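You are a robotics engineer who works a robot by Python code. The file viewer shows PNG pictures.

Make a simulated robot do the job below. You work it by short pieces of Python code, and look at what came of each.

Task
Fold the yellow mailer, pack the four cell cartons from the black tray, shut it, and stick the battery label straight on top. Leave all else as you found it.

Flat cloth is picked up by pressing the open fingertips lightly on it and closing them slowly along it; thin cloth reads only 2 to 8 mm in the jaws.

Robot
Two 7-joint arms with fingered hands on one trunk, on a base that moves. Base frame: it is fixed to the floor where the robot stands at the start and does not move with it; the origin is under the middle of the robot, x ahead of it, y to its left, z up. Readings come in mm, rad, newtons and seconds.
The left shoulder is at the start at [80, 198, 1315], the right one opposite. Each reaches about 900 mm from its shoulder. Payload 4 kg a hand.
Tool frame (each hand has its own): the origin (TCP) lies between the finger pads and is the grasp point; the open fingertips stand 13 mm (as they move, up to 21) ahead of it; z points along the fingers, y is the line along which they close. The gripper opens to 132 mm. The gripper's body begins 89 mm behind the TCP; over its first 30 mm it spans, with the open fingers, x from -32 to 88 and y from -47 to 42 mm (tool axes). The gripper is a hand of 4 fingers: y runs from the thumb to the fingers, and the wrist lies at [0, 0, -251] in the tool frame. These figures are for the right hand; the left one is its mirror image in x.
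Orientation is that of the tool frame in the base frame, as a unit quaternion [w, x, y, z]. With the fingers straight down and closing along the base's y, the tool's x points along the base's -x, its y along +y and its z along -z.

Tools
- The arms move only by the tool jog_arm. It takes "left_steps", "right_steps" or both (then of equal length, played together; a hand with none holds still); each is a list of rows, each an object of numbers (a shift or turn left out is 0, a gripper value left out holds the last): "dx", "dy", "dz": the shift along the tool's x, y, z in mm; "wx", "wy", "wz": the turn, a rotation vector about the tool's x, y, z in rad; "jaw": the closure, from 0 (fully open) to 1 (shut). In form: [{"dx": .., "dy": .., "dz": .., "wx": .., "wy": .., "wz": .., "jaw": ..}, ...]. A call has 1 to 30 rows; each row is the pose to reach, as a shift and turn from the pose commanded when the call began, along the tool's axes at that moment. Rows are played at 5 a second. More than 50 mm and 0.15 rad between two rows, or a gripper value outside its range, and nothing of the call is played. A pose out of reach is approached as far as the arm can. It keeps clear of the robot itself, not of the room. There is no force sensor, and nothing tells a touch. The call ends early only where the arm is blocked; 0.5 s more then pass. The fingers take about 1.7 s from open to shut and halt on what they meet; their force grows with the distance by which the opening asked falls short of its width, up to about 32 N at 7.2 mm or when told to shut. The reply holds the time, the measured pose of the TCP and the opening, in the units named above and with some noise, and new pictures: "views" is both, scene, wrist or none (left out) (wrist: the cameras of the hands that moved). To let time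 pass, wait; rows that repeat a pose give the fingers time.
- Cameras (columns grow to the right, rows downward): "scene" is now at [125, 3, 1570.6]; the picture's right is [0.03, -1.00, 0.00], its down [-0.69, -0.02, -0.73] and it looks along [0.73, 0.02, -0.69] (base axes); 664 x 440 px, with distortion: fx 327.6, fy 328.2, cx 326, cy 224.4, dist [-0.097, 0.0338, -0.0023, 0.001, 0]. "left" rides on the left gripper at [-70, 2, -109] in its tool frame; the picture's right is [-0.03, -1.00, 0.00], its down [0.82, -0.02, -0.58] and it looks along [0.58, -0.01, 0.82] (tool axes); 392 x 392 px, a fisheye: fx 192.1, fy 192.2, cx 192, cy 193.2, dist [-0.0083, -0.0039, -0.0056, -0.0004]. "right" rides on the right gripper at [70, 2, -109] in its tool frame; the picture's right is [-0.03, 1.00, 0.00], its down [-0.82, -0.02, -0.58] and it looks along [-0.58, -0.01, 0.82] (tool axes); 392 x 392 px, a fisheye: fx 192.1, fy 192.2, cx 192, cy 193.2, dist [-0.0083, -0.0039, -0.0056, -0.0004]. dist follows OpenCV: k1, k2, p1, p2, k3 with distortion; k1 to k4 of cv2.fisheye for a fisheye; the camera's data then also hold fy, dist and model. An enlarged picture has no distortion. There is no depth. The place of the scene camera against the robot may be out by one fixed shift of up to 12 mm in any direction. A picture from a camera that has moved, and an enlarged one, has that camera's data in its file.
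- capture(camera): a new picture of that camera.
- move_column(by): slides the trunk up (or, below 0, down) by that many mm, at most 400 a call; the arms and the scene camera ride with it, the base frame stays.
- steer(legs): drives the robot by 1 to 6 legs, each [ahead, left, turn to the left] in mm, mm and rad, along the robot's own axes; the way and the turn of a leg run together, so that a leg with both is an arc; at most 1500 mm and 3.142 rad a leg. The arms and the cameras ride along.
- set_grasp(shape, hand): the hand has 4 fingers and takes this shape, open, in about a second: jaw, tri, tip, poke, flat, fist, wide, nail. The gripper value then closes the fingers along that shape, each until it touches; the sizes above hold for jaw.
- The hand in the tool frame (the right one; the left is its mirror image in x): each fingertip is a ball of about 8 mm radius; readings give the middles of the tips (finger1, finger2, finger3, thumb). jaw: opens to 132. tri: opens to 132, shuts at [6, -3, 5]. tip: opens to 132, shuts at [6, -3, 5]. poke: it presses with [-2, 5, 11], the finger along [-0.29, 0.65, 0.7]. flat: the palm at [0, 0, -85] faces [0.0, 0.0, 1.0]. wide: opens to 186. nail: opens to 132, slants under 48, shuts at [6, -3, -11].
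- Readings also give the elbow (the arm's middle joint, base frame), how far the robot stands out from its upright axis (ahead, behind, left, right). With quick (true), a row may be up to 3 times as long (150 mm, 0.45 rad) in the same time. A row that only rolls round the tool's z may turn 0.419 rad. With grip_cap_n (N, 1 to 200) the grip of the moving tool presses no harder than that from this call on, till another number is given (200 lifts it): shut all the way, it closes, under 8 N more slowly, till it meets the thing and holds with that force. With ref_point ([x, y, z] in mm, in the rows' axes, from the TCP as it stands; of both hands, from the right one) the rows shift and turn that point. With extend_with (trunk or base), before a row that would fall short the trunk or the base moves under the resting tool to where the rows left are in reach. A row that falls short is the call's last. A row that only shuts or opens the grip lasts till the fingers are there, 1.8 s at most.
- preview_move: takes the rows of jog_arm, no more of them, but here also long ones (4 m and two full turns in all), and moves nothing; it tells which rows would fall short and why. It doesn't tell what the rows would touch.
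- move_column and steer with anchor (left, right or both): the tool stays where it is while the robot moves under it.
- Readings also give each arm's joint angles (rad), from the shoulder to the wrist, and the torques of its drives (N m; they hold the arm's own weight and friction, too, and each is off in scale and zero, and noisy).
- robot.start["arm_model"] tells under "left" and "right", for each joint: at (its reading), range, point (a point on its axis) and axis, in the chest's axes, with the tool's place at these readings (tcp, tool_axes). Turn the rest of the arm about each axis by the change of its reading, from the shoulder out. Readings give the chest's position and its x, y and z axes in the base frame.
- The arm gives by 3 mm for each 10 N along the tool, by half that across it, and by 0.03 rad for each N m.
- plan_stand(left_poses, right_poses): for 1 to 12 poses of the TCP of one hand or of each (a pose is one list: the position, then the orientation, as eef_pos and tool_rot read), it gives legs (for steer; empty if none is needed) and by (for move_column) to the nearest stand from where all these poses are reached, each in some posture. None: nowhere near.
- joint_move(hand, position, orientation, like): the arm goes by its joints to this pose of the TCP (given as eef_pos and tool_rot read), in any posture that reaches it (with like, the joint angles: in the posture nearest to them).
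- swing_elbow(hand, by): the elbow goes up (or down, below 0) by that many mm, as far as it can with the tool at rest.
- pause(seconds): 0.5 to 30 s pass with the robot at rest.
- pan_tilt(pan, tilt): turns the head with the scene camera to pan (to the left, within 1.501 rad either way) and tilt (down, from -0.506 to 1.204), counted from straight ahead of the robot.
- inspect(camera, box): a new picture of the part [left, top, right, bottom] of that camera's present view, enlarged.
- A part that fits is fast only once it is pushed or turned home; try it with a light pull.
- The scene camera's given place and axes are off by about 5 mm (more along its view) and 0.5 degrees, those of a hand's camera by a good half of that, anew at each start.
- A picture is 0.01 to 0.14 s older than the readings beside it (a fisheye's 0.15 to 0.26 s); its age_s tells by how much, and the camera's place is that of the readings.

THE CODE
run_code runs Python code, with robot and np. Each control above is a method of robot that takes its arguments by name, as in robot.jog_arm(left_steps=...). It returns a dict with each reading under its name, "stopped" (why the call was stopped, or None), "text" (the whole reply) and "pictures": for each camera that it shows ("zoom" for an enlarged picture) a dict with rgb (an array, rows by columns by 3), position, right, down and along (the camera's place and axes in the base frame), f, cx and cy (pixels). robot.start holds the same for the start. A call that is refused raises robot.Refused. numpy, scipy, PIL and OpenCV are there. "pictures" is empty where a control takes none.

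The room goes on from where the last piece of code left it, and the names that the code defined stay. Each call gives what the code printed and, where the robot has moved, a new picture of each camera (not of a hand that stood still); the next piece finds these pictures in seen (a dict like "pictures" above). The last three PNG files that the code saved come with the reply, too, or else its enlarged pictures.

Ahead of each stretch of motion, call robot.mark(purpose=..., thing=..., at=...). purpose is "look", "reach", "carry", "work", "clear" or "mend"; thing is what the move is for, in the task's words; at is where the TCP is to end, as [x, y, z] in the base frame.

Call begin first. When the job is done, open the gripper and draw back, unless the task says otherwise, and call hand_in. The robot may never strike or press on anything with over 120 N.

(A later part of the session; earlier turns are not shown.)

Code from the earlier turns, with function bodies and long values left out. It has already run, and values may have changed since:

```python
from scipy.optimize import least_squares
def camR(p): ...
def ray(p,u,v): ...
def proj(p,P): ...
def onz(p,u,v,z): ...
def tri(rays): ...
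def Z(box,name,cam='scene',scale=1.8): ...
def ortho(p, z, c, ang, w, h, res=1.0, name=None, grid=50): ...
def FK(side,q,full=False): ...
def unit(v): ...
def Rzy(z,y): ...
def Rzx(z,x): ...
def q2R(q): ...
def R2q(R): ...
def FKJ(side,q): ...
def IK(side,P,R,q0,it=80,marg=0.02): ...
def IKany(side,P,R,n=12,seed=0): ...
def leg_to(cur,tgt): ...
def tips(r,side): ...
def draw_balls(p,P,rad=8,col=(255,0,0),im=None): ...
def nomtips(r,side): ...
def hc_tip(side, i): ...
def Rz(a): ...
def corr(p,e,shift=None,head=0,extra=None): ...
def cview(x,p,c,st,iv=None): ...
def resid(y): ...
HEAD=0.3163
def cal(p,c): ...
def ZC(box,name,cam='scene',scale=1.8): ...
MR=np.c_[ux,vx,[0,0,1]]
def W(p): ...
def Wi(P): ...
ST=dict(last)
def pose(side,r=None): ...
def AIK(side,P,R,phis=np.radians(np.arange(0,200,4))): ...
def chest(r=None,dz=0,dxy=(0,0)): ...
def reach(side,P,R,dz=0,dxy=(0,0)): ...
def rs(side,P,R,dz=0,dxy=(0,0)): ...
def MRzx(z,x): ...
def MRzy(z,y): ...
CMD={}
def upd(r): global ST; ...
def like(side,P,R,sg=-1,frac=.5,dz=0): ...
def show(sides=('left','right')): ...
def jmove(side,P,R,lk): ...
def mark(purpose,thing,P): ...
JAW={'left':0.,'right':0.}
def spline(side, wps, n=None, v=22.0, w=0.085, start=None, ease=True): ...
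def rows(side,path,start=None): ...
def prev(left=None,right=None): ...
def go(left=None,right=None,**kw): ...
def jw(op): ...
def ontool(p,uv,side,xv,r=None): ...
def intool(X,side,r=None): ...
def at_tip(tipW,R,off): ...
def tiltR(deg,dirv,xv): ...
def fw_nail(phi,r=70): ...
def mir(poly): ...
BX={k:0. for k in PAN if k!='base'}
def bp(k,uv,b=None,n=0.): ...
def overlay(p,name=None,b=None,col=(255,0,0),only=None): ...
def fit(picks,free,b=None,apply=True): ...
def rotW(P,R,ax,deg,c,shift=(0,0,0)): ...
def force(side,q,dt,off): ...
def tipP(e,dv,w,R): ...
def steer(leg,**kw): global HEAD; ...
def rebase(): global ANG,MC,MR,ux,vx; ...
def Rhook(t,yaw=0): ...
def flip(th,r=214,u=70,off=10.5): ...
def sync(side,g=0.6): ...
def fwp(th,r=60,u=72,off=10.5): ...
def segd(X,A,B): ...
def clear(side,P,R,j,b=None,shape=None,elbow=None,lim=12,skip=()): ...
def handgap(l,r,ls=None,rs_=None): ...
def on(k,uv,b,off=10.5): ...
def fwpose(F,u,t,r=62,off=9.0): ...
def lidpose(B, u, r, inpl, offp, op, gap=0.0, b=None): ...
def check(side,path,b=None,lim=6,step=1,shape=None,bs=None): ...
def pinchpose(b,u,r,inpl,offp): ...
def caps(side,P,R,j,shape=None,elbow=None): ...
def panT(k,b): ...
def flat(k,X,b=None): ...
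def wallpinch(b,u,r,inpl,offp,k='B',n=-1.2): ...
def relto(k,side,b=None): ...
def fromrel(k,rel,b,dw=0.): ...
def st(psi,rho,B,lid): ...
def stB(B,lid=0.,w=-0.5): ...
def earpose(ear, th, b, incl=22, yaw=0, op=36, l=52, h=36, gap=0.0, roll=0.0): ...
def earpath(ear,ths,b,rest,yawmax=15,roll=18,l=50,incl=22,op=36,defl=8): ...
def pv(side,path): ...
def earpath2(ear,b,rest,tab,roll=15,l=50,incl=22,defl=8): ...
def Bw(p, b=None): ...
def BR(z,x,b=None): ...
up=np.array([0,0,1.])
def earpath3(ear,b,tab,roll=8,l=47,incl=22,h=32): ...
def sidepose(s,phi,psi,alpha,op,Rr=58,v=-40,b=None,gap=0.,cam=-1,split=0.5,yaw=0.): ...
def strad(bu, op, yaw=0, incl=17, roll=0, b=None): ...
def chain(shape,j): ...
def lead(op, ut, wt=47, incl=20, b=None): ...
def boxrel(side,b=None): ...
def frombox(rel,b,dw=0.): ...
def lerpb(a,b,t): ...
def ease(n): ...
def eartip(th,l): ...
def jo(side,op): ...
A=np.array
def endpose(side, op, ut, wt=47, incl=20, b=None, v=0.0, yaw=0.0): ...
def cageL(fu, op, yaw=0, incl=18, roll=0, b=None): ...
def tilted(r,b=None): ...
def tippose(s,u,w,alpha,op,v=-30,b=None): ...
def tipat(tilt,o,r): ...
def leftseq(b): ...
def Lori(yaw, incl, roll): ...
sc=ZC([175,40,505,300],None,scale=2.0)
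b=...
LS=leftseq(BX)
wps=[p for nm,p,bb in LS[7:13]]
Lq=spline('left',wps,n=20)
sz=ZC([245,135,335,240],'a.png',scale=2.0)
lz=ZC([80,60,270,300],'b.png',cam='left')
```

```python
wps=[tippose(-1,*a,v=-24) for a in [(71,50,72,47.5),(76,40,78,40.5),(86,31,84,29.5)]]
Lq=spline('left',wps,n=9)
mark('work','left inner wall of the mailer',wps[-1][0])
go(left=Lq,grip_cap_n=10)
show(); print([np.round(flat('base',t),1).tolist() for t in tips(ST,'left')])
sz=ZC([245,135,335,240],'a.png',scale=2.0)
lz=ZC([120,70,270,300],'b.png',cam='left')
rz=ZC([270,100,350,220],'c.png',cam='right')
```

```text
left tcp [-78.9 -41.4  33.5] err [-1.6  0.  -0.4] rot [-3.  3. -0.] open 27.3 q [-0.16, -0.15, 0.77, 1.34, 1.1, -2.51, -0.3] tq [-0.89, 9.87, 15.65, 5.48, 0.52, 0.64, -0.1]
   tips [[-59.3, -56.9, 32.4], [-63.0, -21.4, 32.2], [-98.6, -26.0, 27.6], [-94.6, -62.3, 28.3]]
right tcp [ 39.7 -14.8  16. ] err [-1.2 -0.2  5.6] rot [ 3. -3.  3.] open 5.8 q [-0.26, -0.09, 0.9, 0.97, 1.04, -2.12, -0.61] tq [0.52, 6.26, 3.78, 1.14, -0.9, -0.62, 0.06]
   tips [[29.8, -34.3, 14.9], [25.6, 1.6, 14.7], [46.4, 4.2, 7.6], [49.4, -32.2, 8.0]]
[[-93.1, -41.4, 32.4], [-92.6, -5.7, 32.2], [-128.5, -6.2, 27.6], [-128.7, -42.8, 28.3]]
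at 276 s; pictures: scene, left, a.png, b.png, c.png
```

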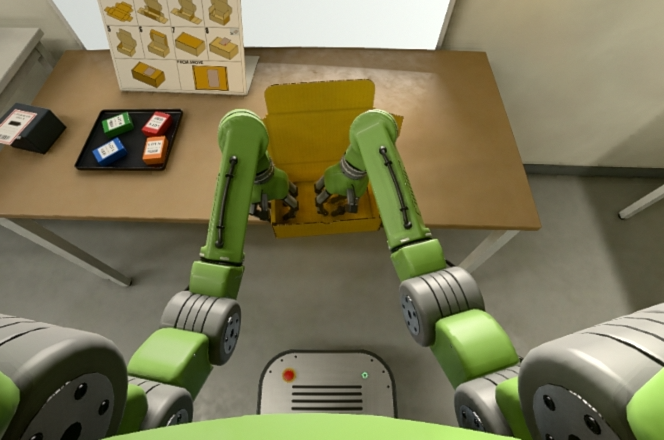

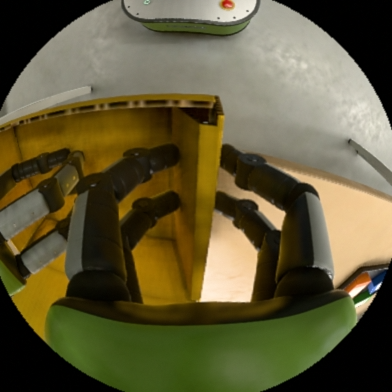

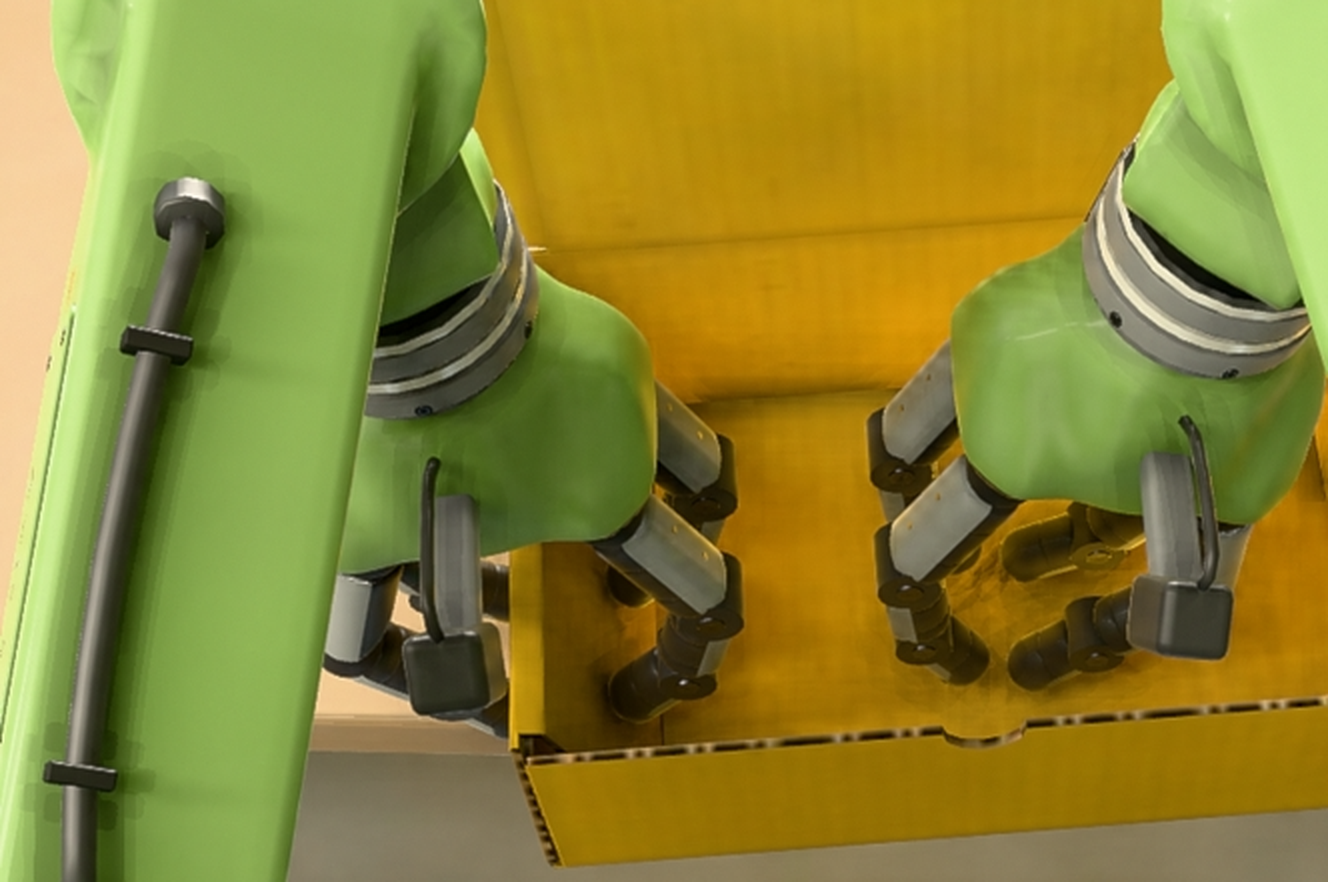

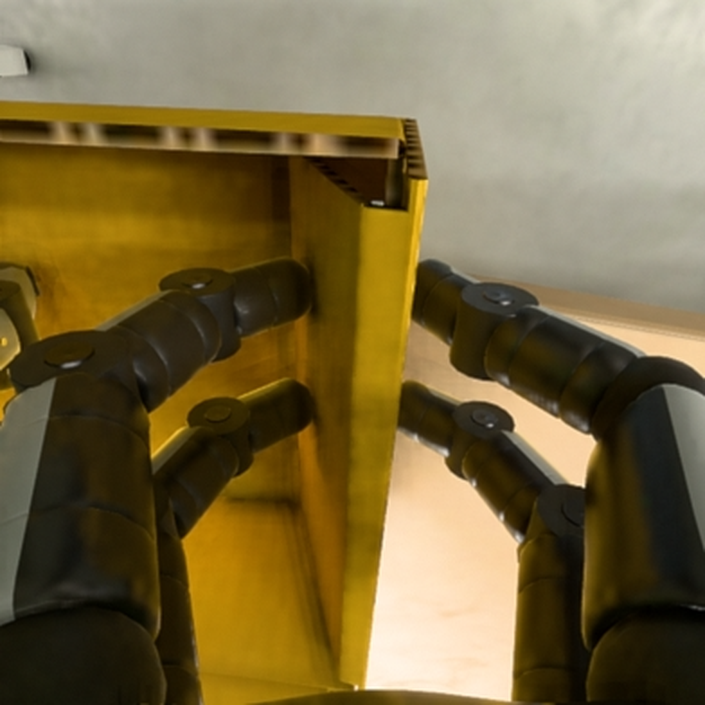

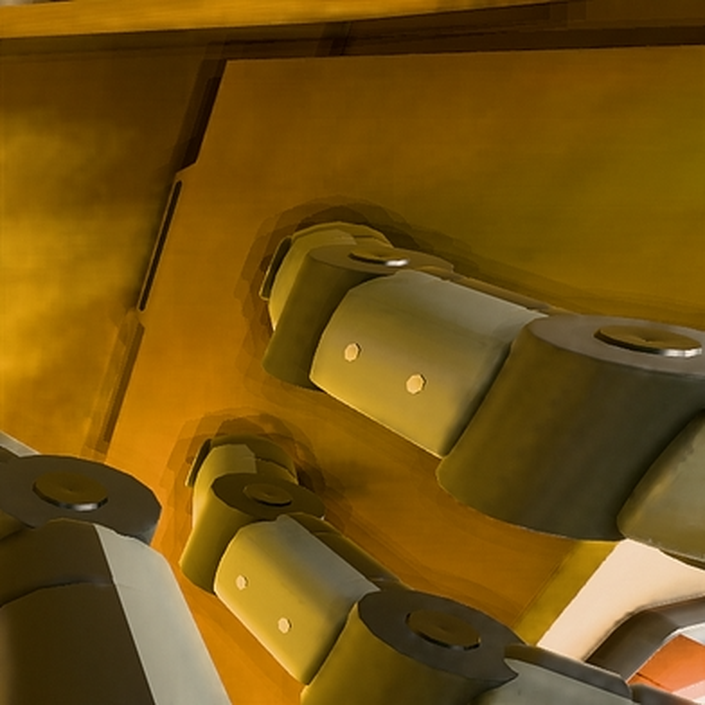

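```python
T1=tippose(-1,104.5,30,90,9,v=-24)
Lq=spline('left',[(T1[0],T1[1],jw(16))],n=3)+[(T1[0],T1[1],1.0)]*2
mark('work','left inner wall of the mailer',T1[0])
go(left=Lq,grip_cap_n=26)
show(); print([np.round(flat('base',t),1).tolist() for t in tips(ST,'left')], ST['left_fingertips'])
lz=ZC([120,70,270,300],'b.png',cam='left')
rz=ZC([280,100,350,220],'c.png',cam='right')
```

```text
left tcp [-85.5 -41.6  33.1] err [-0.4  0.8 -2.2] rot [-4. -2.  3.] open 18.1 q [-0.2, -0.13, 0.78, 1.31, 1.03, -2.56, -0.26] tq [-1.03, 13.65, 19.56, 7.11, 0.3, 0.42, -0.01]
   tips [[-75.8, -58.4, 32.1], [-77.9, -23.2, 31.9], [-96.9, -24.6, 29.7], [-94.3, -62.0, 31.4]]
right tcp [ 39.5 -13.2  17.3] err [-1.4  1.4  6.9] rot [ 1. -1.  1.] open 5.7 q [-0.26, -0.09, 0.9, 0.97, 1.04, -2.12, -0.61] tq [0.85, 5.98, 3.88, 0.81, -0.97, -0.68, 0.07]
   tips [[29.6, -32.7, 16.3], [25.5, 3.3, 16.0], [47.3, 5.2, 8.5], [49.6, -29.5, 9.6]]
[[-109.6, -41.0, 32.1], [-107.7, -5.8, 31.9], [-126.7, -5.0, 29.7], [-128.4, -42.5, 31.4]] [[-17.8, 7.7, 1.1], [17.4, 9.7, 1.1], [18.2, -9.3, 3.3], [-19.3, -11.1, 1.8]]
at 279 s; pictures: scene, left, b.png, c.png
```

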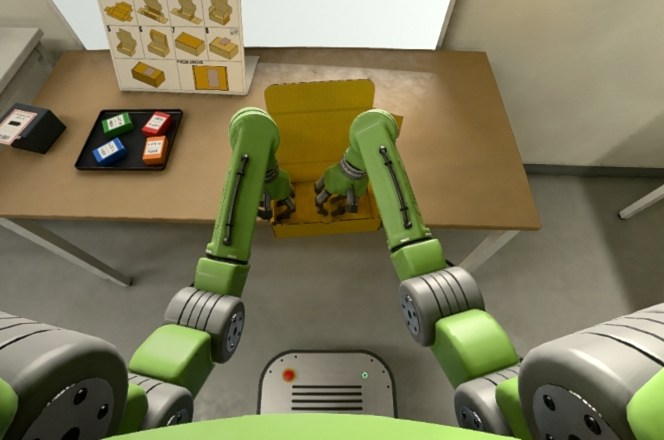

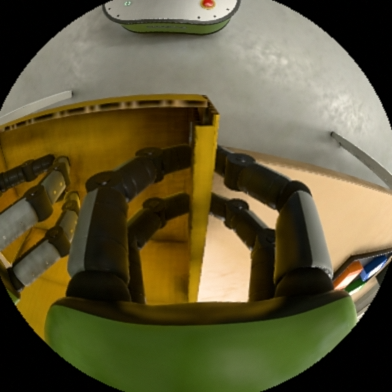

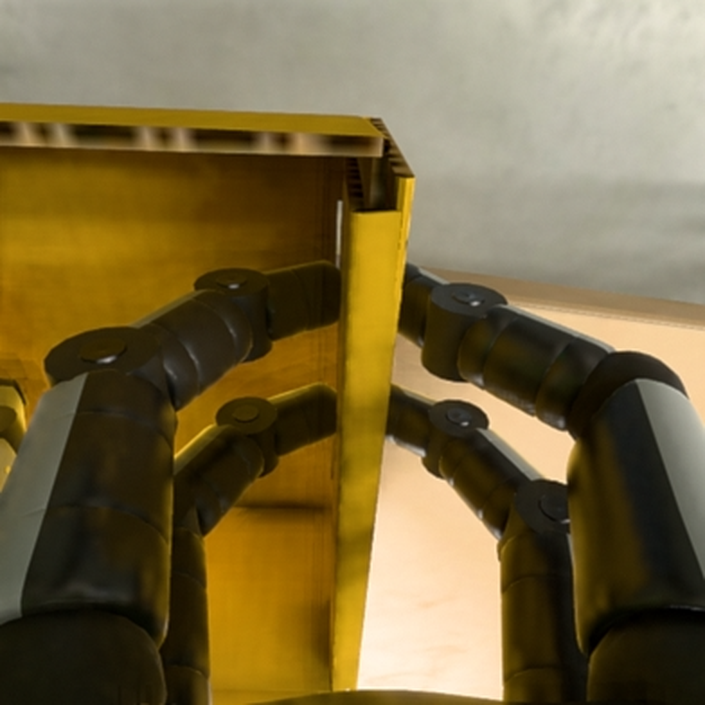

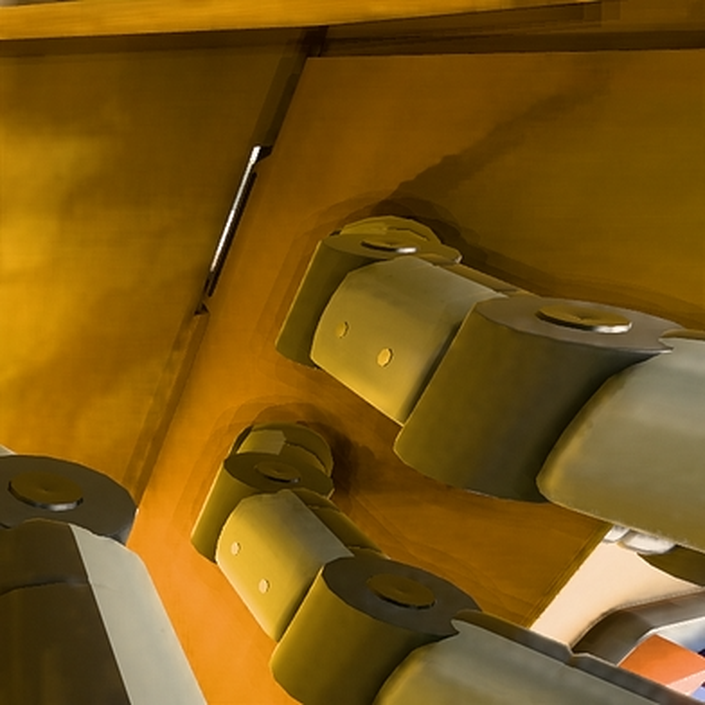

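```python
P,R=CMD['left']
mark('work','left inner wall of the mailer',P-up*13)
go(left=[(P-up*5,R,1.),(P-up*9,R,1.),(P-up*13,R,1.)],grip_cap_n=22)
show(); print([np.round(flat('base',t),1).tolist() for t in tips(ST,'left')], ST['left_fingertips'])
lz=ZC([165,85,235,155],'b.png',cam='left')
rz=ZC([280,100,350,220],'c.png',cam='right')
```

```text
left tcp [-85.6 -40.7  31.8] err [-0.5  1.6  9.5] rot [ 6. -3.  1.] open 18.2 q [-0.2, -0.13, 0.76, 1.31, 1.01, -2.53, -0.28] tq [-0.67, 4.77, 7.02, 1.97, 0.15, 1.12, -0.05]
   tips [[-75.9, -57.5, 30.6], [-78.0, -22.3, 30.8], [-97.1, -23.1, 29.8], [-94.4, -61.2, 29.9]]
right tcp [ 39.8 -13.9  17. ] err [-1.   0.8  6.6] rot [ 6. -2. -2.] open 6.5 q [-0.26, -0.09, 0.9, 0.97, 1.03, -2.11, -0.61] tq [0.51, 5.16, 3.84, 1.2, -0.61, -1.04, 0.07]
   tips [[29.9, -33.3, 15.9], [25.9, 2.7, 15.8], [47.5, 5.7, 9.0], [49.9, -30.1, 9.3]]
[[-109.6, -40.1, 30.6], [-107.6, -4.9, 30.8], [-126.7, -3.5, 29.8], [-128.4, -41.6, 29.9]] [[-17.8, 7.7, 1.1], [17.4, 9.7, 1.1], [18.8, -9.4, 2.1], [-19.3, -11.1, 1.8]]
at 280 s; pictures: scene, b.png, c.png
```

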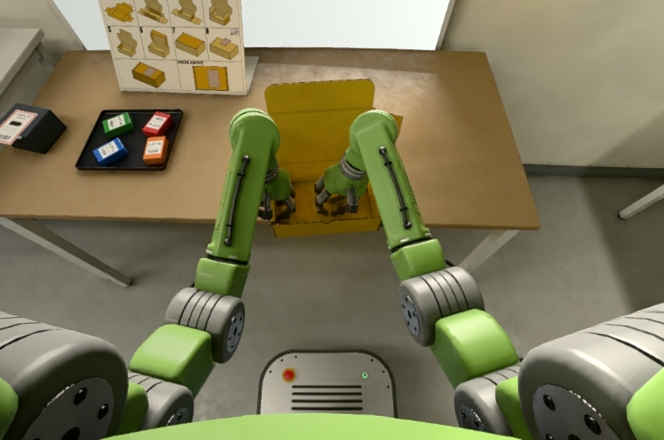

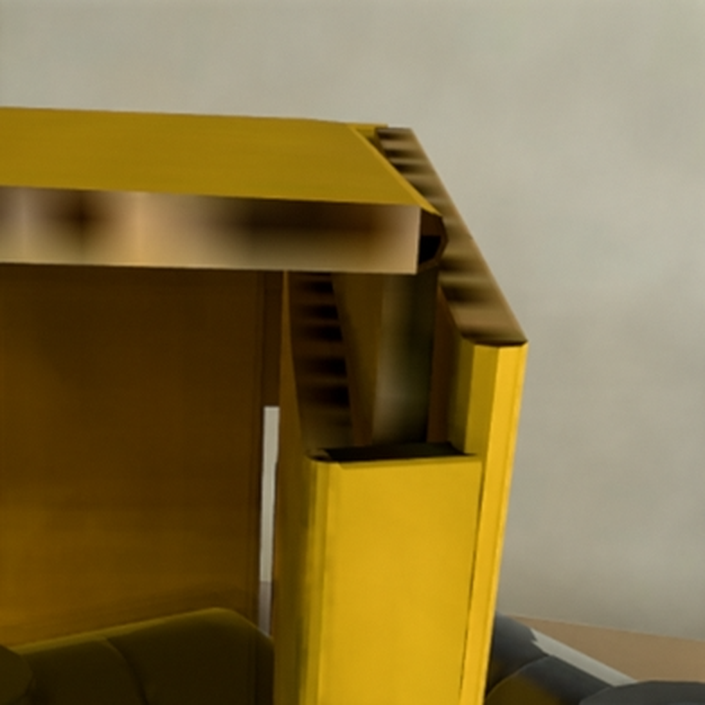

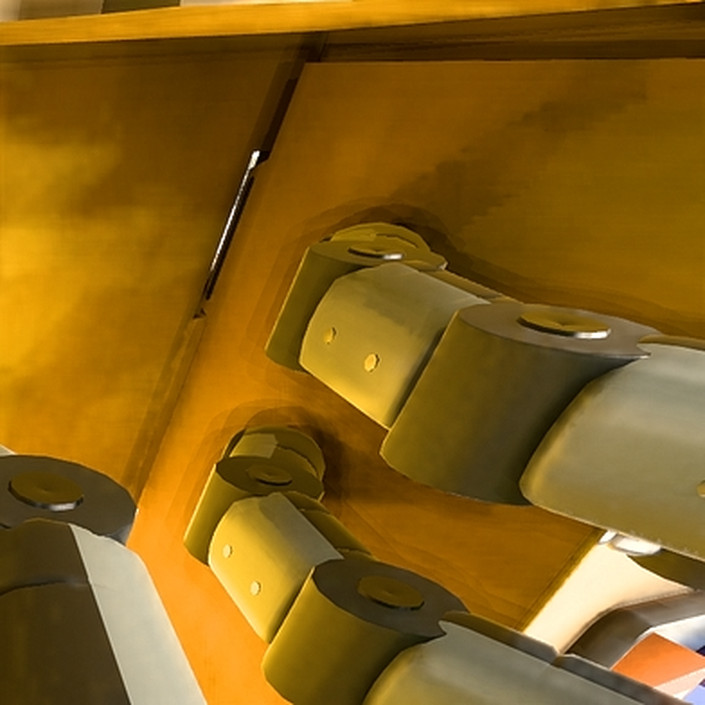

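```python
rz=ZC([292,108,322,168],'a.png',cam='right')
b=dict(BX,oL=90,sL=90,iL=90)
overlay(rz,'b.png',b)
rz2=ZC([40,110,130,260],'c.png',cam='right')
print(Wi(rz['position']),flat('base',Wi(rz['position'])))
```

```text
[ 76.9 -80.1 123.5] [-609.2 -406.8 -619.5]
at 280 s; pictures: a.png, b.png, c.png
```

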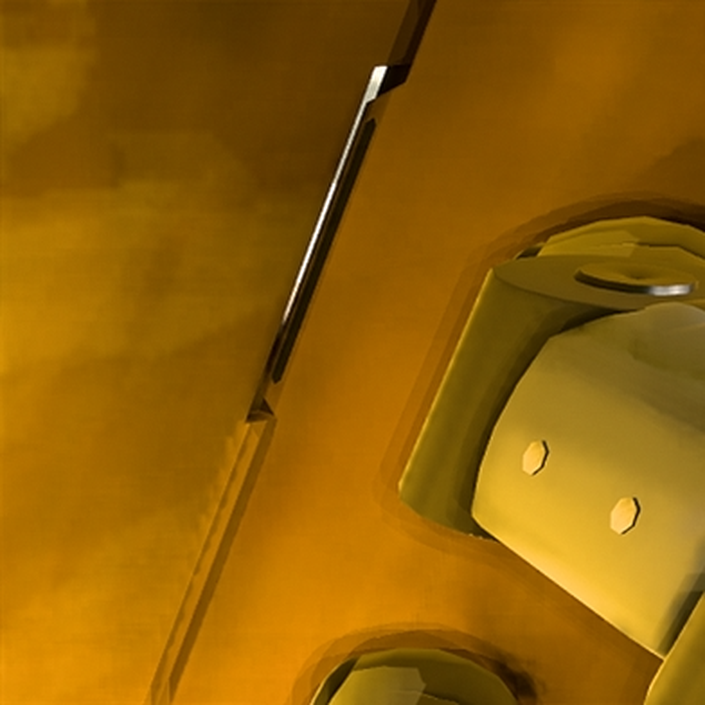

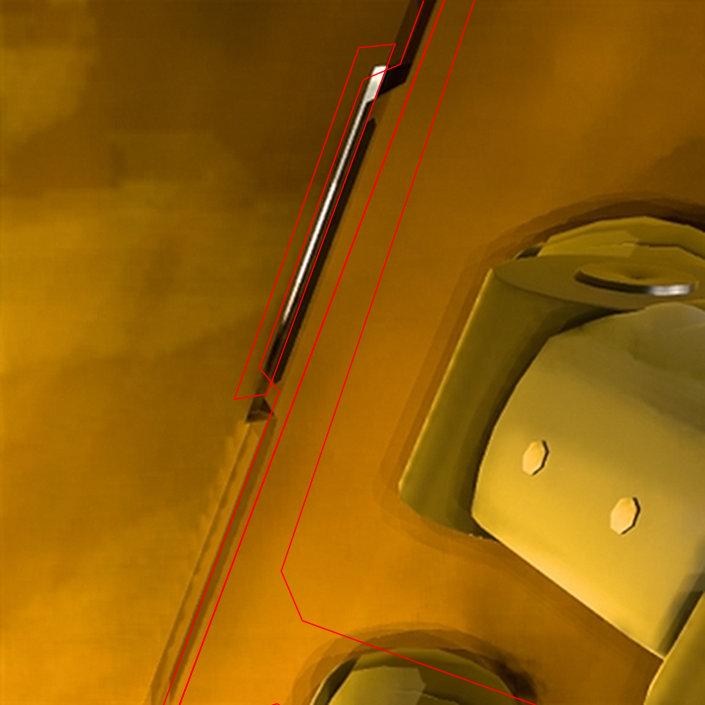

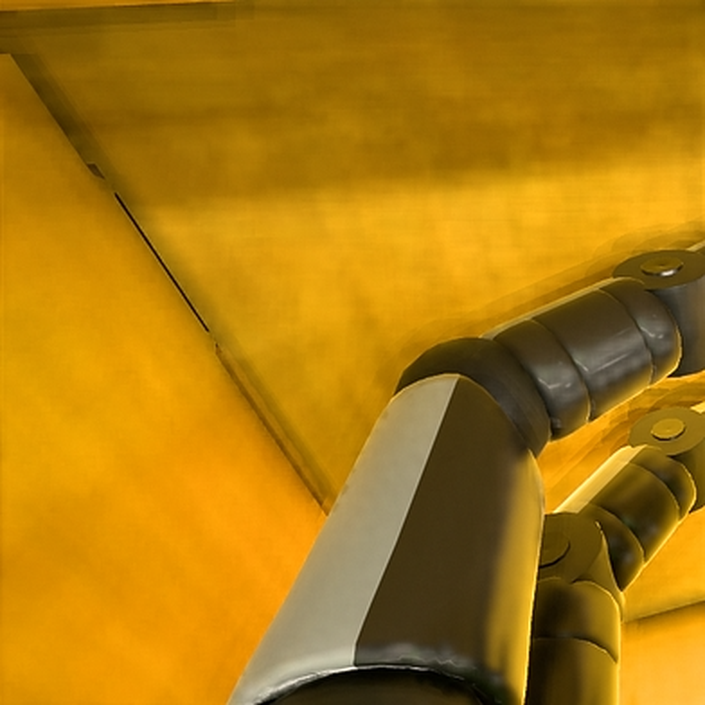

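```python
BX.update(oL=90,sL=90,iL=90)
tz=ZC([70,95,190,180],'a.png',scale=2.0)
dz=ZC([0,90,90,160],'b.png',scale=2.0)
cz=ZC([100,0,260,100],'c.png',scale=2.0)
```

```text
at 280 s; pictures: a.png, b.png, c.png
```

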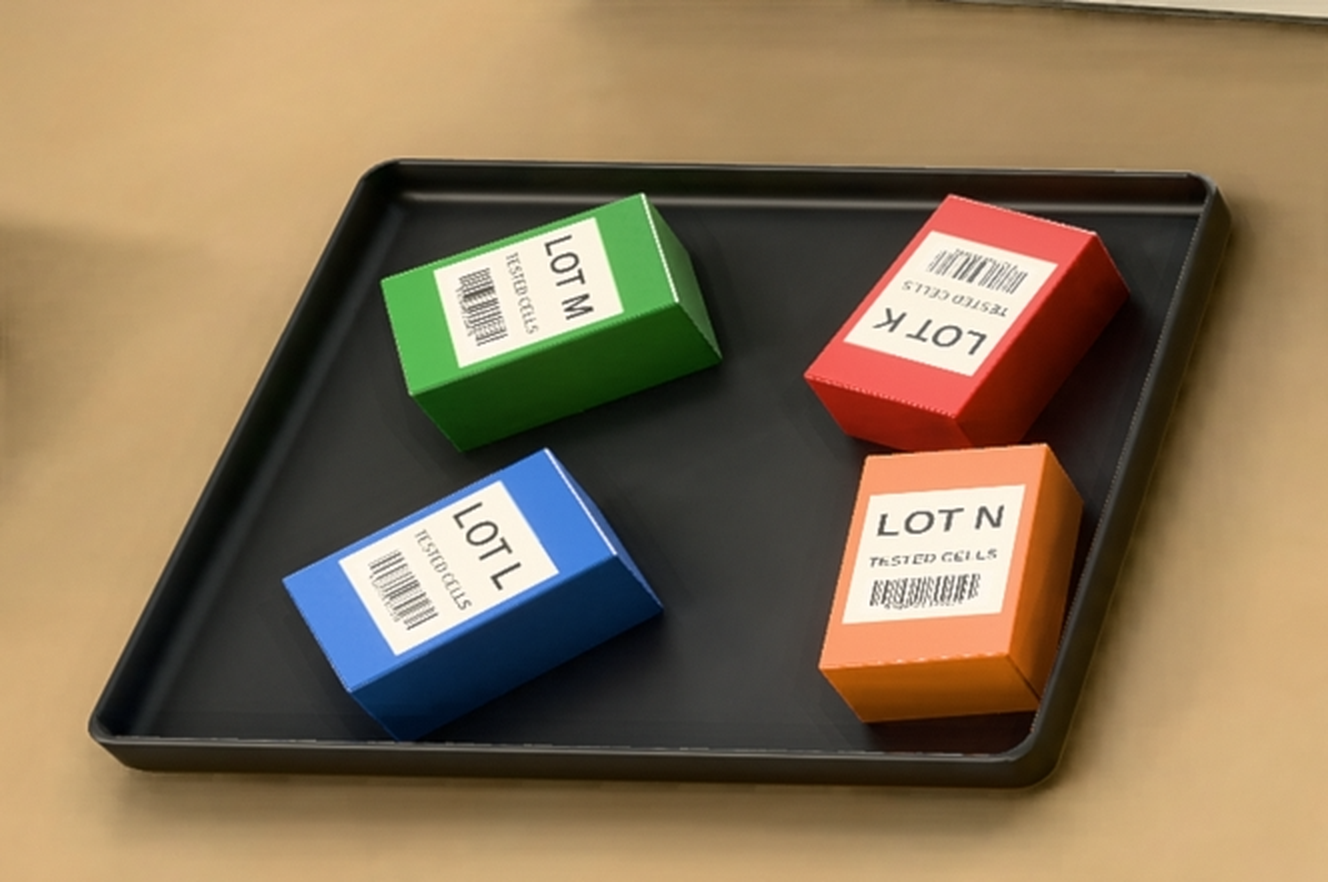

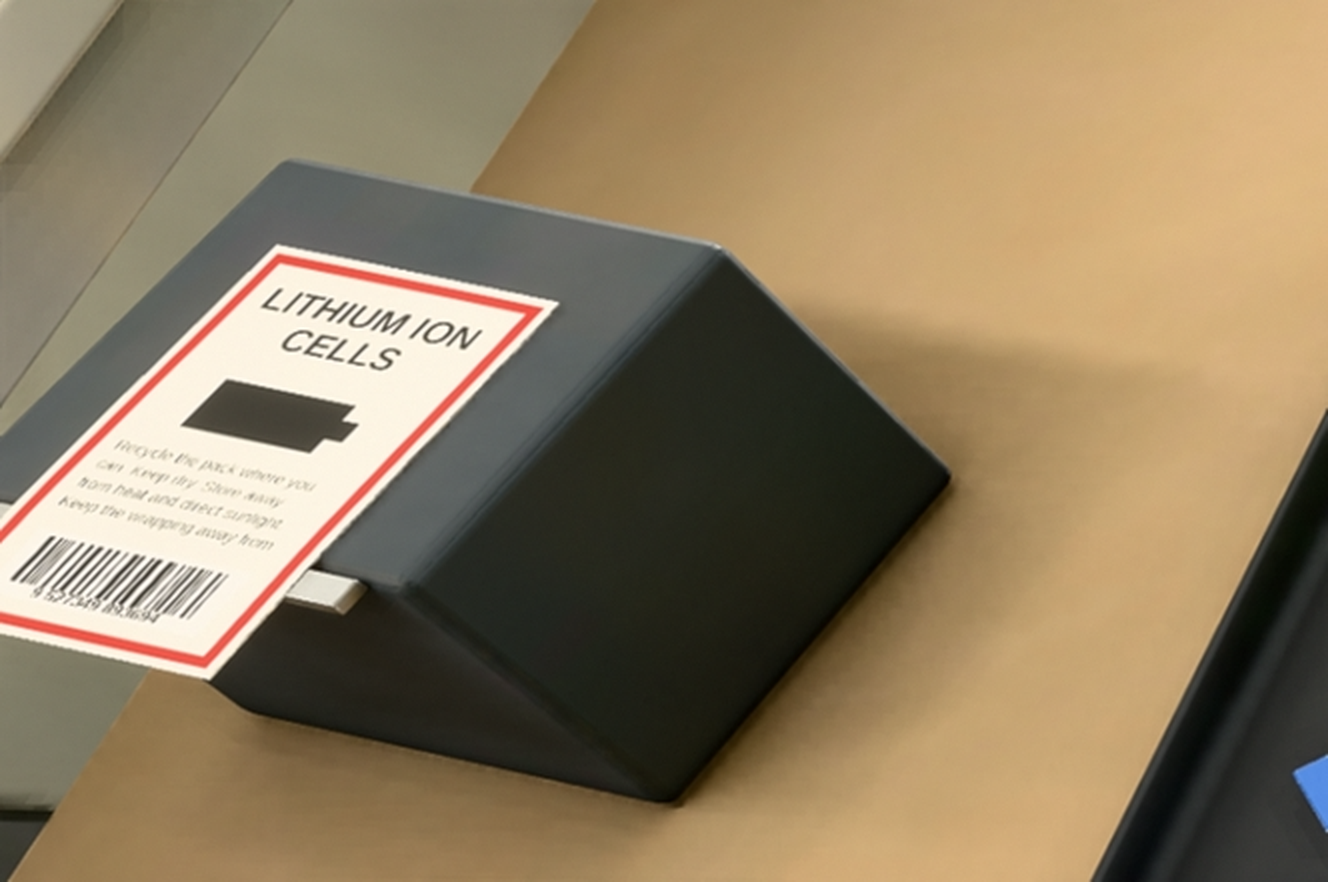

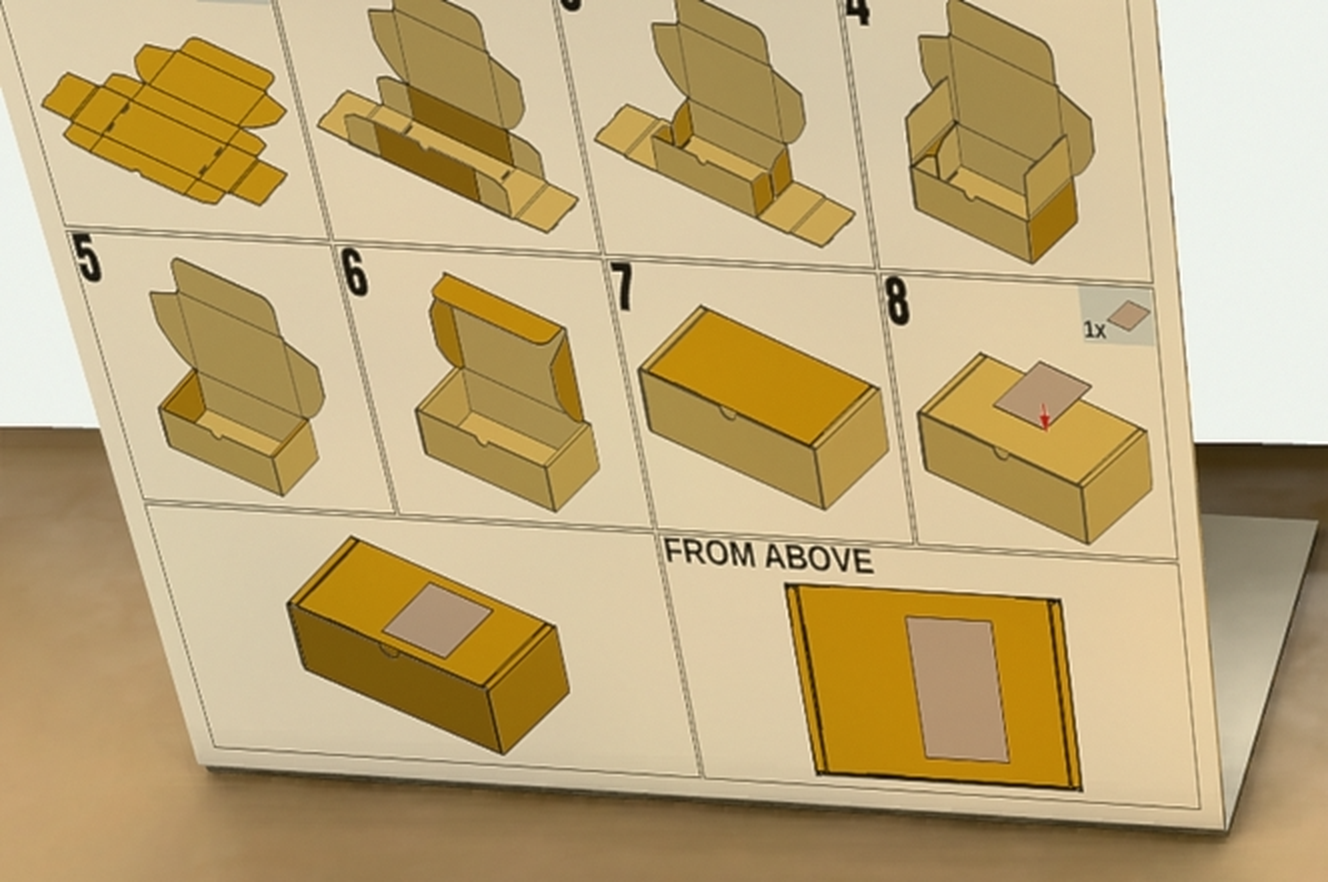

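```python
def cub(c,ang,L,Wd,sx,sy,z):
    return W(A([c[0],c[1],0])+Rz(np.radians(ang))@A([sx*L/2,sy*Wd/2,0])+A([0,0,z]))
CP={'G':[(1,1,1,(643,194)),(1,-1,1,(677,302)),(-1,-1,1,(411,394)),(-1,1,1,(381,281)),(1,-1,0,(721,361)),(-1,-1,0,(461,451))],
'R':[(1,1,1,(950,195)),(1,-1,1,(1096,233)),(-1,-1,1,(957,417)),(-1,1,1,(805,378)),(1,-1,0,(1129,293)),(-1,1,0,(848,435))],
'B':[(1,1,1,(547,448)),(1,-1,1,(617,554)),(-1,-1,1,(349,693)),(-1,1,1,(283,580)),(1,-1,0,(663,611))],
'O':[(1,1,1,(866,456)),(1,-1,1,(1046,444)),(-1,-1,1,(1008,655)),(-1,1,1,(819,668)),(-1,1,0,(863,722)),(1,-1,0,(1083,505))]}
def fcart(x):
    r=[]
    for i,(k,ps) in enumerate(CP.items()):
        for sx,sy,t,px in ps: r+=list(proj(tz,cub(x[3*i:3*i+2],x[3*i+2],x[12],x[13],sx,sy,t*x[14]+0))[0]-px)
    return A(r)
s=least_squares(fcart,[-590,250,40,-470,250,70,-580,140,40,-450,140,100,78,52,33]); print(np.round(s.x,1),np.round(s.fun).astype(int))
CART={k:s.x[3*i:3*i+3] for i,k in enumerate(CP)}; CD=s.x[12:]
for px in [(390,162),(1210,178),(1025,760),(92,735)]: print('tray rim',Wi(onz(tz,*px,740.3+16)).round())
print('tray foot',Wi(onz(tz,1040,786,740.3)).round(),Wi(onz(tz,135,768,740.3)).round())
DP=[(-1,1,1,(287,158)),(1,1,1,(720,247)),(1,-1,1,(403,590)),(1,1,0,(952,480)),(1,-1,0,(678,805)),(-1,-1,0,(247,713))]
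s=least_squares(lambda x:np.concatenate([proj(dz,cub(x[:2],x[2],x[3],x[4],sx,sy,-2.7+t*x[5]))[0]-px for sx,sy,t,px in DP]),[-850,200,-10,120,120,90]); print('disp',s.x.round(1),s.fun.round()); DISP=s.x
zl=740.3+DISP[5]+.5
Lc=[Wi(onz(dz,*px,zl)) for px in [(276,245),(559,303),(208,680)]]; print(np.round(Lc,1),np.linalg.norm(Lc[0]-Lc[1]),np.linalg.norm(Lc[2]-Lc[1]))
print('bar',[Wi(onz(dz,*px,zl-1)).round() for px in [(358,580),(336,607),(308,570)]])
print('card',Wi(onz(cz,207,768,740.3)).round(),Wi(onz(cz,1226,831,740.3)).round())
print('table left',Wi(onz(dz,8,880,740.3)).round(),Wi(onz(dz,595,0,740.3)).round())
```

```text
[-583.6  245.1   29.1 -460.2  243.1   73.2 -571.5  144.2   40.4 -440.3  151.9   96.4   74.1   49.    23.2] [-1 -1  1  1 -1  0 -1 -1  1  1  0  1 -1  0  0  0  0  1  1 -1  1  0  0  0 -1  0 -1  1  1 -1  0  0  1  0  1  1  0  1 -2  1  1  0  1  0  0 -3]
tray rim [-652.  305.   13.]
tray rim [-405.  305.   13.]
tray rim [-404.   91.   13.]
tray rim [-657.   93.   13.]
tray foot [-408.   94.   -3.] [-658.   94.   -3.]
disp [-828.1  211.2  -12.9  117.1  106.3   72.1] [-2.  1. -1.  1.  1.  0.  2. -3. -3.  2.  3. -2.]
[[-861.1  248.    69.9]
 [-787.5  231.4   69.9]
 [-812.4  120.1   69.9]] 75.39347855011064 114.11490168426154
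bar [array([-795.,  150.,   69.]), array([-796.,  142.,   69.]), array([-807.,  152.,   69.])]
card [-638.  405.   -3.] [-222.  379.   -3.]
table left [-928.  121.   -3.] [-925.  416.   -3.]
at 280 s; pictures: none, as the robot has not moved
```

```python
for op in (0,24,49,56,74,82): print(op,np.round(chain('jaw',1-op/132),1).tolist())
def vori(thc,tilt=0.,side='left'):
    # hand down, camera toward direction thc (mailer frame), wrist leaning to the camera side by tilt
    c=A([np.cos(np.radians(thc)),np.sin(np.radians(thc)),0]); t=np.radians(tilt)
    return MRzx(A([0,0,-np.cos(t)])-c*np.sin(t),-c if side=='left' else c)
print(Wi(np.r_[ST['robot x, y, heading'][:2],0]),np.arctan2(MR[1,1],MR[0,1]),HEAD)
B3=dict(BX,u=-170,v=115,yaw=0)
dxy=(116,200)
for nm,P,R in [('R',W((-460,243,14)),vori(253)),('B',W((-571,144,14)),vori(220)),('G',W((-584,245,14)),vori(299,10)),('O',W((-440,152,14)),vori(186,10)),
   ('pR',Bw((42,-12,14),B3),vori(180)),('pB',Bw((-42,-12,14),B3),vori(180)),('pG',Bw((47,41,14),B3),vori(270,10)),('pO',Bw((-47,41,14),B3),vori(270,10))]:
    print(nm,rs('left',P,R,dxy=dxy),'|| up:',rs('left',P+up*115,R,dxy=dxy).split('|')[1])
    if nm[0]=='p': print('    ',clear('left',P,R,jw(55 if nm[1] in 'RB' else 80),b=B3,lim=10))
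```

```text
0 [[34.0, -95.0], [36.0, -41.0], [21.0, -11.0], [8.0, 5.3]]
24 [[34.0, -95.0], [41.1, -41.3], [31.0, -12.3], [20.0, 5.3]]
49 [[34.0, -95.0], [46.4, -42.2], [41.4, -13.6], [32.5, 5.3]]
56 [[34.0, -95.0], [47.9, -42.6], [44.3, -14.0], [36.0, 5.3]]
74 [[34.0, -95.0], [51.7, -43.8], [51.8, -14.9], [45.0, 5.3]]
82 [[34.0, -95.0], [53.4, -44.5], [55.2, -15.3], [49.0, 5.3]]
[  44.5 -516.  -743. ] 0.28548729123566075 0.3145719041118706
R n5 q1 0.1 q5 2.5..2.6 q6 1.7..2.0 q7 0.5..0.6 | n5 q1 0.1 q5 0.5..0.6 q6 -2.0..-1.7 q7 -1.5..-1.4 || up:  n4 q1 0.1 q5 0.7..0.9 q6 -2.4..-2.1 q7 -1.3..-1.1
B n7 q1 0.4 q5 2.3..2.6 q6 1.8..2.3 q7 -0.6..-0.3 | n7 q1 0.4 q5 0.5..0.8 q6 -2.3..-1.8 q7 -2.3..-2.0 || up:  n5 q1 0.4 q5 0.8..1.2 q6 -2.7..-2.2 q7 -2.1..-1.7
G n4 q1 0.3 q5 2.6..2.7 q6 1.5..1.7 q7 1.2..1.3 | n4 q1 0.3 q5 0.4..0.5 q6 -1.7..-1.5 q7 -1.0..-0.9 || up:  n6 q1 0.3 q5 0.5..0.8 q6 -2.2..-1.8 q7 -0.9..-0.6
O n6 q1 0.2 q5 2.5..2.7 q6 1.8..2.3 q7 -1.0..-0.7 | n6 q1 0.2 q5 0.7..1.0 q6 -2.3..-1.8 q7 -2.7..-2.4 || up:  n5 q1 0.2 q5 1.0..1.4 q6 -2.8..-2.2 q7 -2.5..-2.0
pR n7 q1 -0.5 q5 2.2..2.5 q6 1.9..2.4 q7 -0.4..-0.1 | n7 q1 -0.5 q5 0.6..0.9 q6 -2.4..-1.9 q7 -2.1..-1.7 || up:  n5 q1 -0.5 q5 0.8..1.2 q6 -2.7..-2.2 q7 -1.9..-1.5
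     {'base:tip-': 1, 'table:tip+': 4}
pB n6 q1 -0.4 q5 2.2..2.5 q6 1.9..2.4 q7 -0.6..-0.3 | n6 q1 -0.4 q5 0.6..0.9 q6 -2.4..-1.9 q7 -2.2..-1.9 || up:  n4 q1 -0.4 q5 0.8..1.2 q6 -2.7..-2.3 q7 -2.0..-1.6
     {'base:tip-': 1, 'table:tip+': 4}
pG n6 q1 -0.5 q5 2.4..2.6 q6 1.6..2.0 q7 1.4..1.6 | n6 q1 -0.5 q5 0.4..0.6 q6 -2.0..-1.6 q7 -0.6..-0.4 || up:  n8 q1 -0.5 q5 0.5..1.0 q6 -2.7..-1.9 q7 -0.5..0.0
     {'base:tip-': -2, 'B:tip+': 10, 'eBR:tip+': 8, 'eBR:mid+': 6, 'oR:mid+': 9, 'sR:prox+': 7, 'iR:tip+': 3, 'iR:mid+': 1, 'table:tip+': 1}
pO n7 q1 -0.3 q5 2.4..2.6 q6 1.5..2.1 q7 1.1..1.4 | n7 q1 -0.3 q5 0.4..0.7 q6 -2.1..-1.5 q7 -0.8..-0.5 || up:  n7 q1 -0.3 q5 0.6..1.1 q6 -2.7..-1.9 q7 -0.6..-0.2
     {'base:tip-': -2, 'B:tip+': 10, 'eBL:tip-': 10, 'eBL:mid-': 7, 'oL:mid-': 9, 'sL:prox-': 7, 'iL:tip-': 3, 'iL:mid-': 1, 'table:tip+': 1}
at 280 s; pictures: none, as the robot has not moved
```

```python
P,R=CMD['left']; Pu=P+up*8.5
Rb,tb=panT('base',BX); relL=(Rb.T@(Wi(Pu)-tb),Rb.T@MR.T@R); print(relL[0])
B3=dict(BX,u=30,v=12,yaw=0)
hov=tippose(1,116,108,90,0,v=0,b=B3)
Pr,Rr_=CMD['right']
Rp=spline('right',[(Pr+up*40+MR@A([8,0,0]),Rr_,None),tippose(1,55,100,82,4,v=-5),hov],n=15)
k0=7; n=15
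bs=[lerpb(BX,B3,(lambda t:3*t*t-2*t**3)(np.clip((i+1-k0)/(n-k0),0,1))) for i in range(n)]
Lq=[(frombox(relL,b,-8.5*max(0,1-(i+1)/3))+(1.0,)) for i,b in enumerate(bs)]
check('right',Rp,bs=bs,lim=8); print(prev(Lq,Rp)[:400])
mark('carry','the mailer, square onto the table',Lq[-1][0])
go(left=Lq,right=Rp)
BX.update(u=30,v=12,yaw=0)
show()
sc=ZC([175,40,505,300],None,scale=2.0); overlay(sc,'a.png')
```

```text
[-117.   -24.    30.8]
   right 0 {'base:tip-': 2, 'table:tip-': 5}
every row is in reach
left fingertips at the last pose, as now bent (base frame): [[634.0, -387.0, 771.0], [669.0, -378.0, 771.0], [664.0, -359.0, 770.0], [628.0, -369.0, 770.0]]
right fingertips at the last pose, as now bent (base frame): [[719.0, -594.0, 851.0], [754.0, -583.0, 851.0], [760.0, -605.0, 851.0], [725.0, -614.0, 851.0]]
left tcp [-86.5 -12.2  33. ] err [ 0.5 -0.2  2.2] rot [0. 2. 1.] open 18.2 q [-0.19, -0.01, 0.71, 1.24, 1.0, -2.52, -0.41] tq [-0.16, 10.59, 12.5, 4.46, -0.03, 0.58, -0.09]
   tips [[-78.8, -30.0, 31.9], [-76.8, 5.2, 31.9], [-96.9, 6.0, 29.4], [-97.6, -31.5, 31.2]]
right tcp [153.8  12.9 113.2] err [-0.2  0.9 -0.1] rot [-2. -2. -3.] open 0.0 q [-0.17, -0.08, 1.23, 0.83, 1.07, -2.61, -0.3] tq [0.57, 12.91, 9.84, 5.0, -0.08, -0.11, 0.04]
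   tips [[148.7, -3.9, 108.3], [148.6, 31.2, 109.2], [159.1, 31.1, 107.7], [158.0, -5.5, 108.1]]
at 283 s; pictures: scene, right, left, a.png
```

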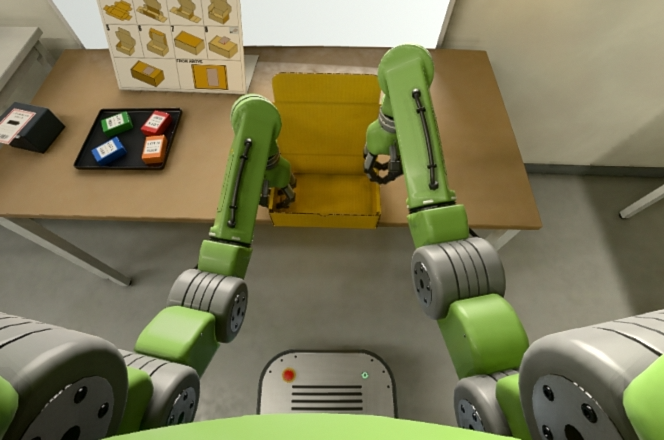

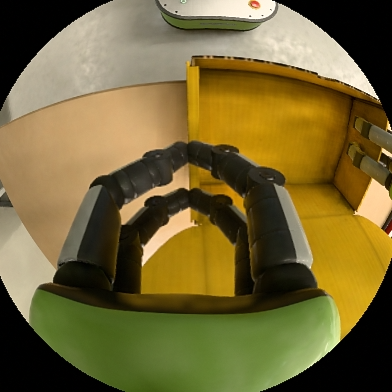

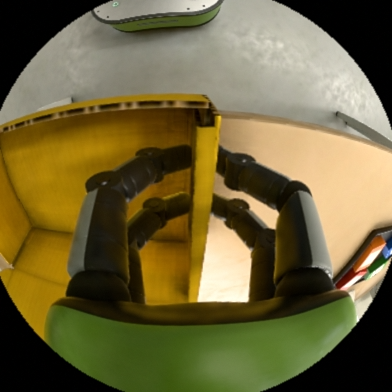

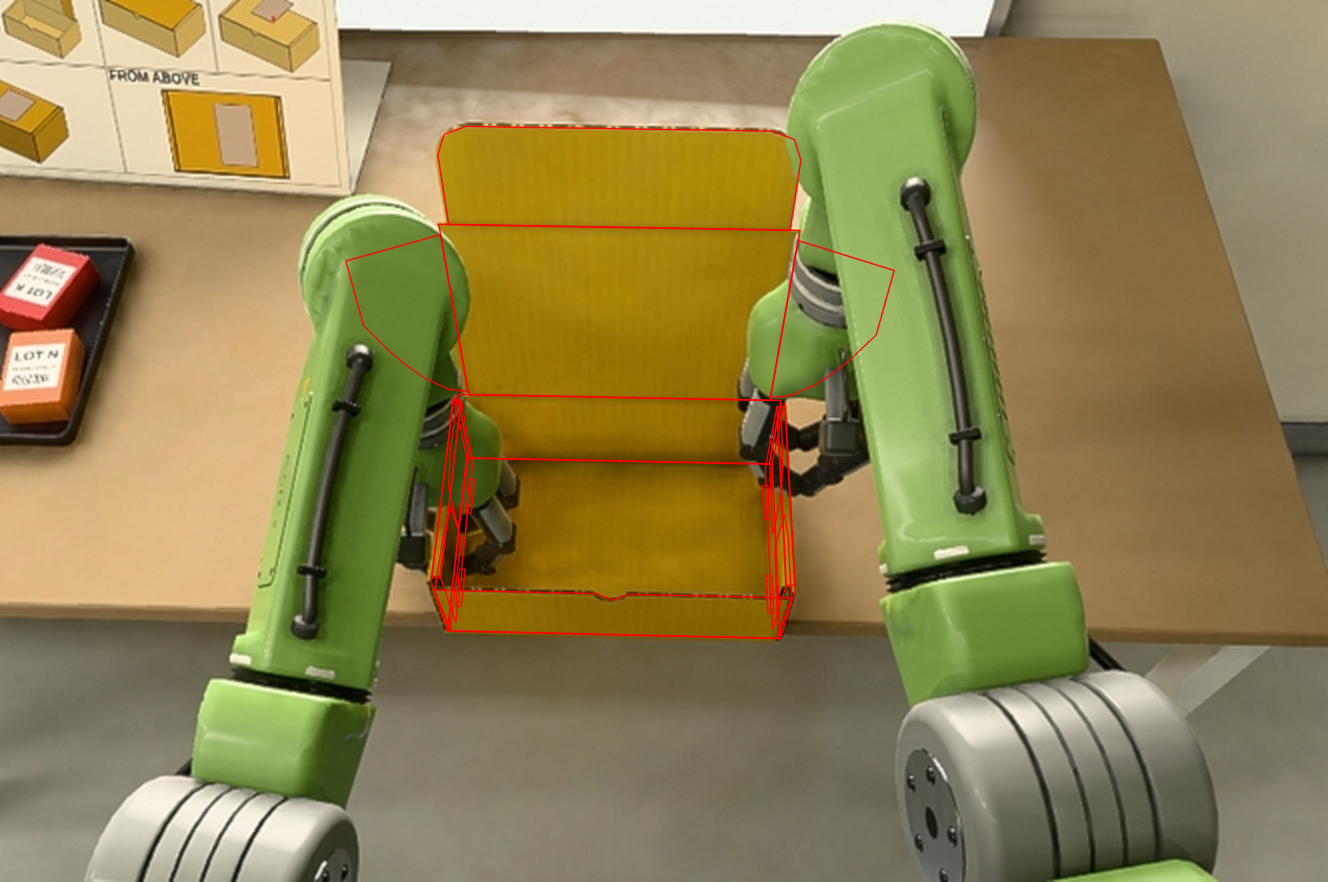

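```python
Rb,tb=panT('base',BX); Pm,Rm=pose('left'); relM=(Rb.T@(Wi(Pm)-tb),Rb.T@MR.T@Rm)
mark('carry','the mailer, next to the tray',Pm+Rz(HEAD)@A([110,195,0]))
steer([110,195,0])
Pm,Rm=pose('left'); Rn=MR.T@Rm@relM[1].T; yaw=np.degrees(np.arctan2(Rn[1,0],Rn[0,0])); c=Wi(Pm)-Rz(np.radians(yaw))@relM[0]
BX.update(u=c[0],v=c[1],yaw=yaw); print(c,yaw)
show()
sc=ZC([175,40,505,300],None,scale=2.0); overlay(sc,'a.png')
```

```text
stopped None base [247.8, -415.7, 0.31] 0.3138 [-160.5 -409.1 -743. ]
[-174.1  116.5    0.4] -0.1134039083514686
left tcp [-290.7   92.5   33.4] err [ 0.9 -2.4  2.6] rot [3. 4. 0.] open 18.2 q [-0.19, -0.01, 0.71, 1.24, 1.0, -2.52, -0.41] tq [0.07, 10.18, 12.73, 4.1, 0.26, 0.56, -0.06]
   tips [[-283.0, 74.7, 32.2], [-281.0, 109.9, 32.3], [-301.1, 110.7, 29.9], [-301.8, 73.2, 31.6]]
right tcp [-49.1 115.5 112.4] err [ 1.5 -3.2 -0.9] rot [ 0. -0. -2.] open 0.0 q [-0.17, -0.09, 1.23, 0.83, 1.07, -2.61, -0.3] tq [0.07, 13.04, 10.04, 4.95, -0.18, -0.02, 0.03]
   tips [[-54.3, 98.7, 107.5], [-54.4, 133.8, 108.5], [-43.9, 133.7, 106.9], [-45.0, 97.1, 107.3]]
at 285 s; pictures: scene, right, left, a.png
```

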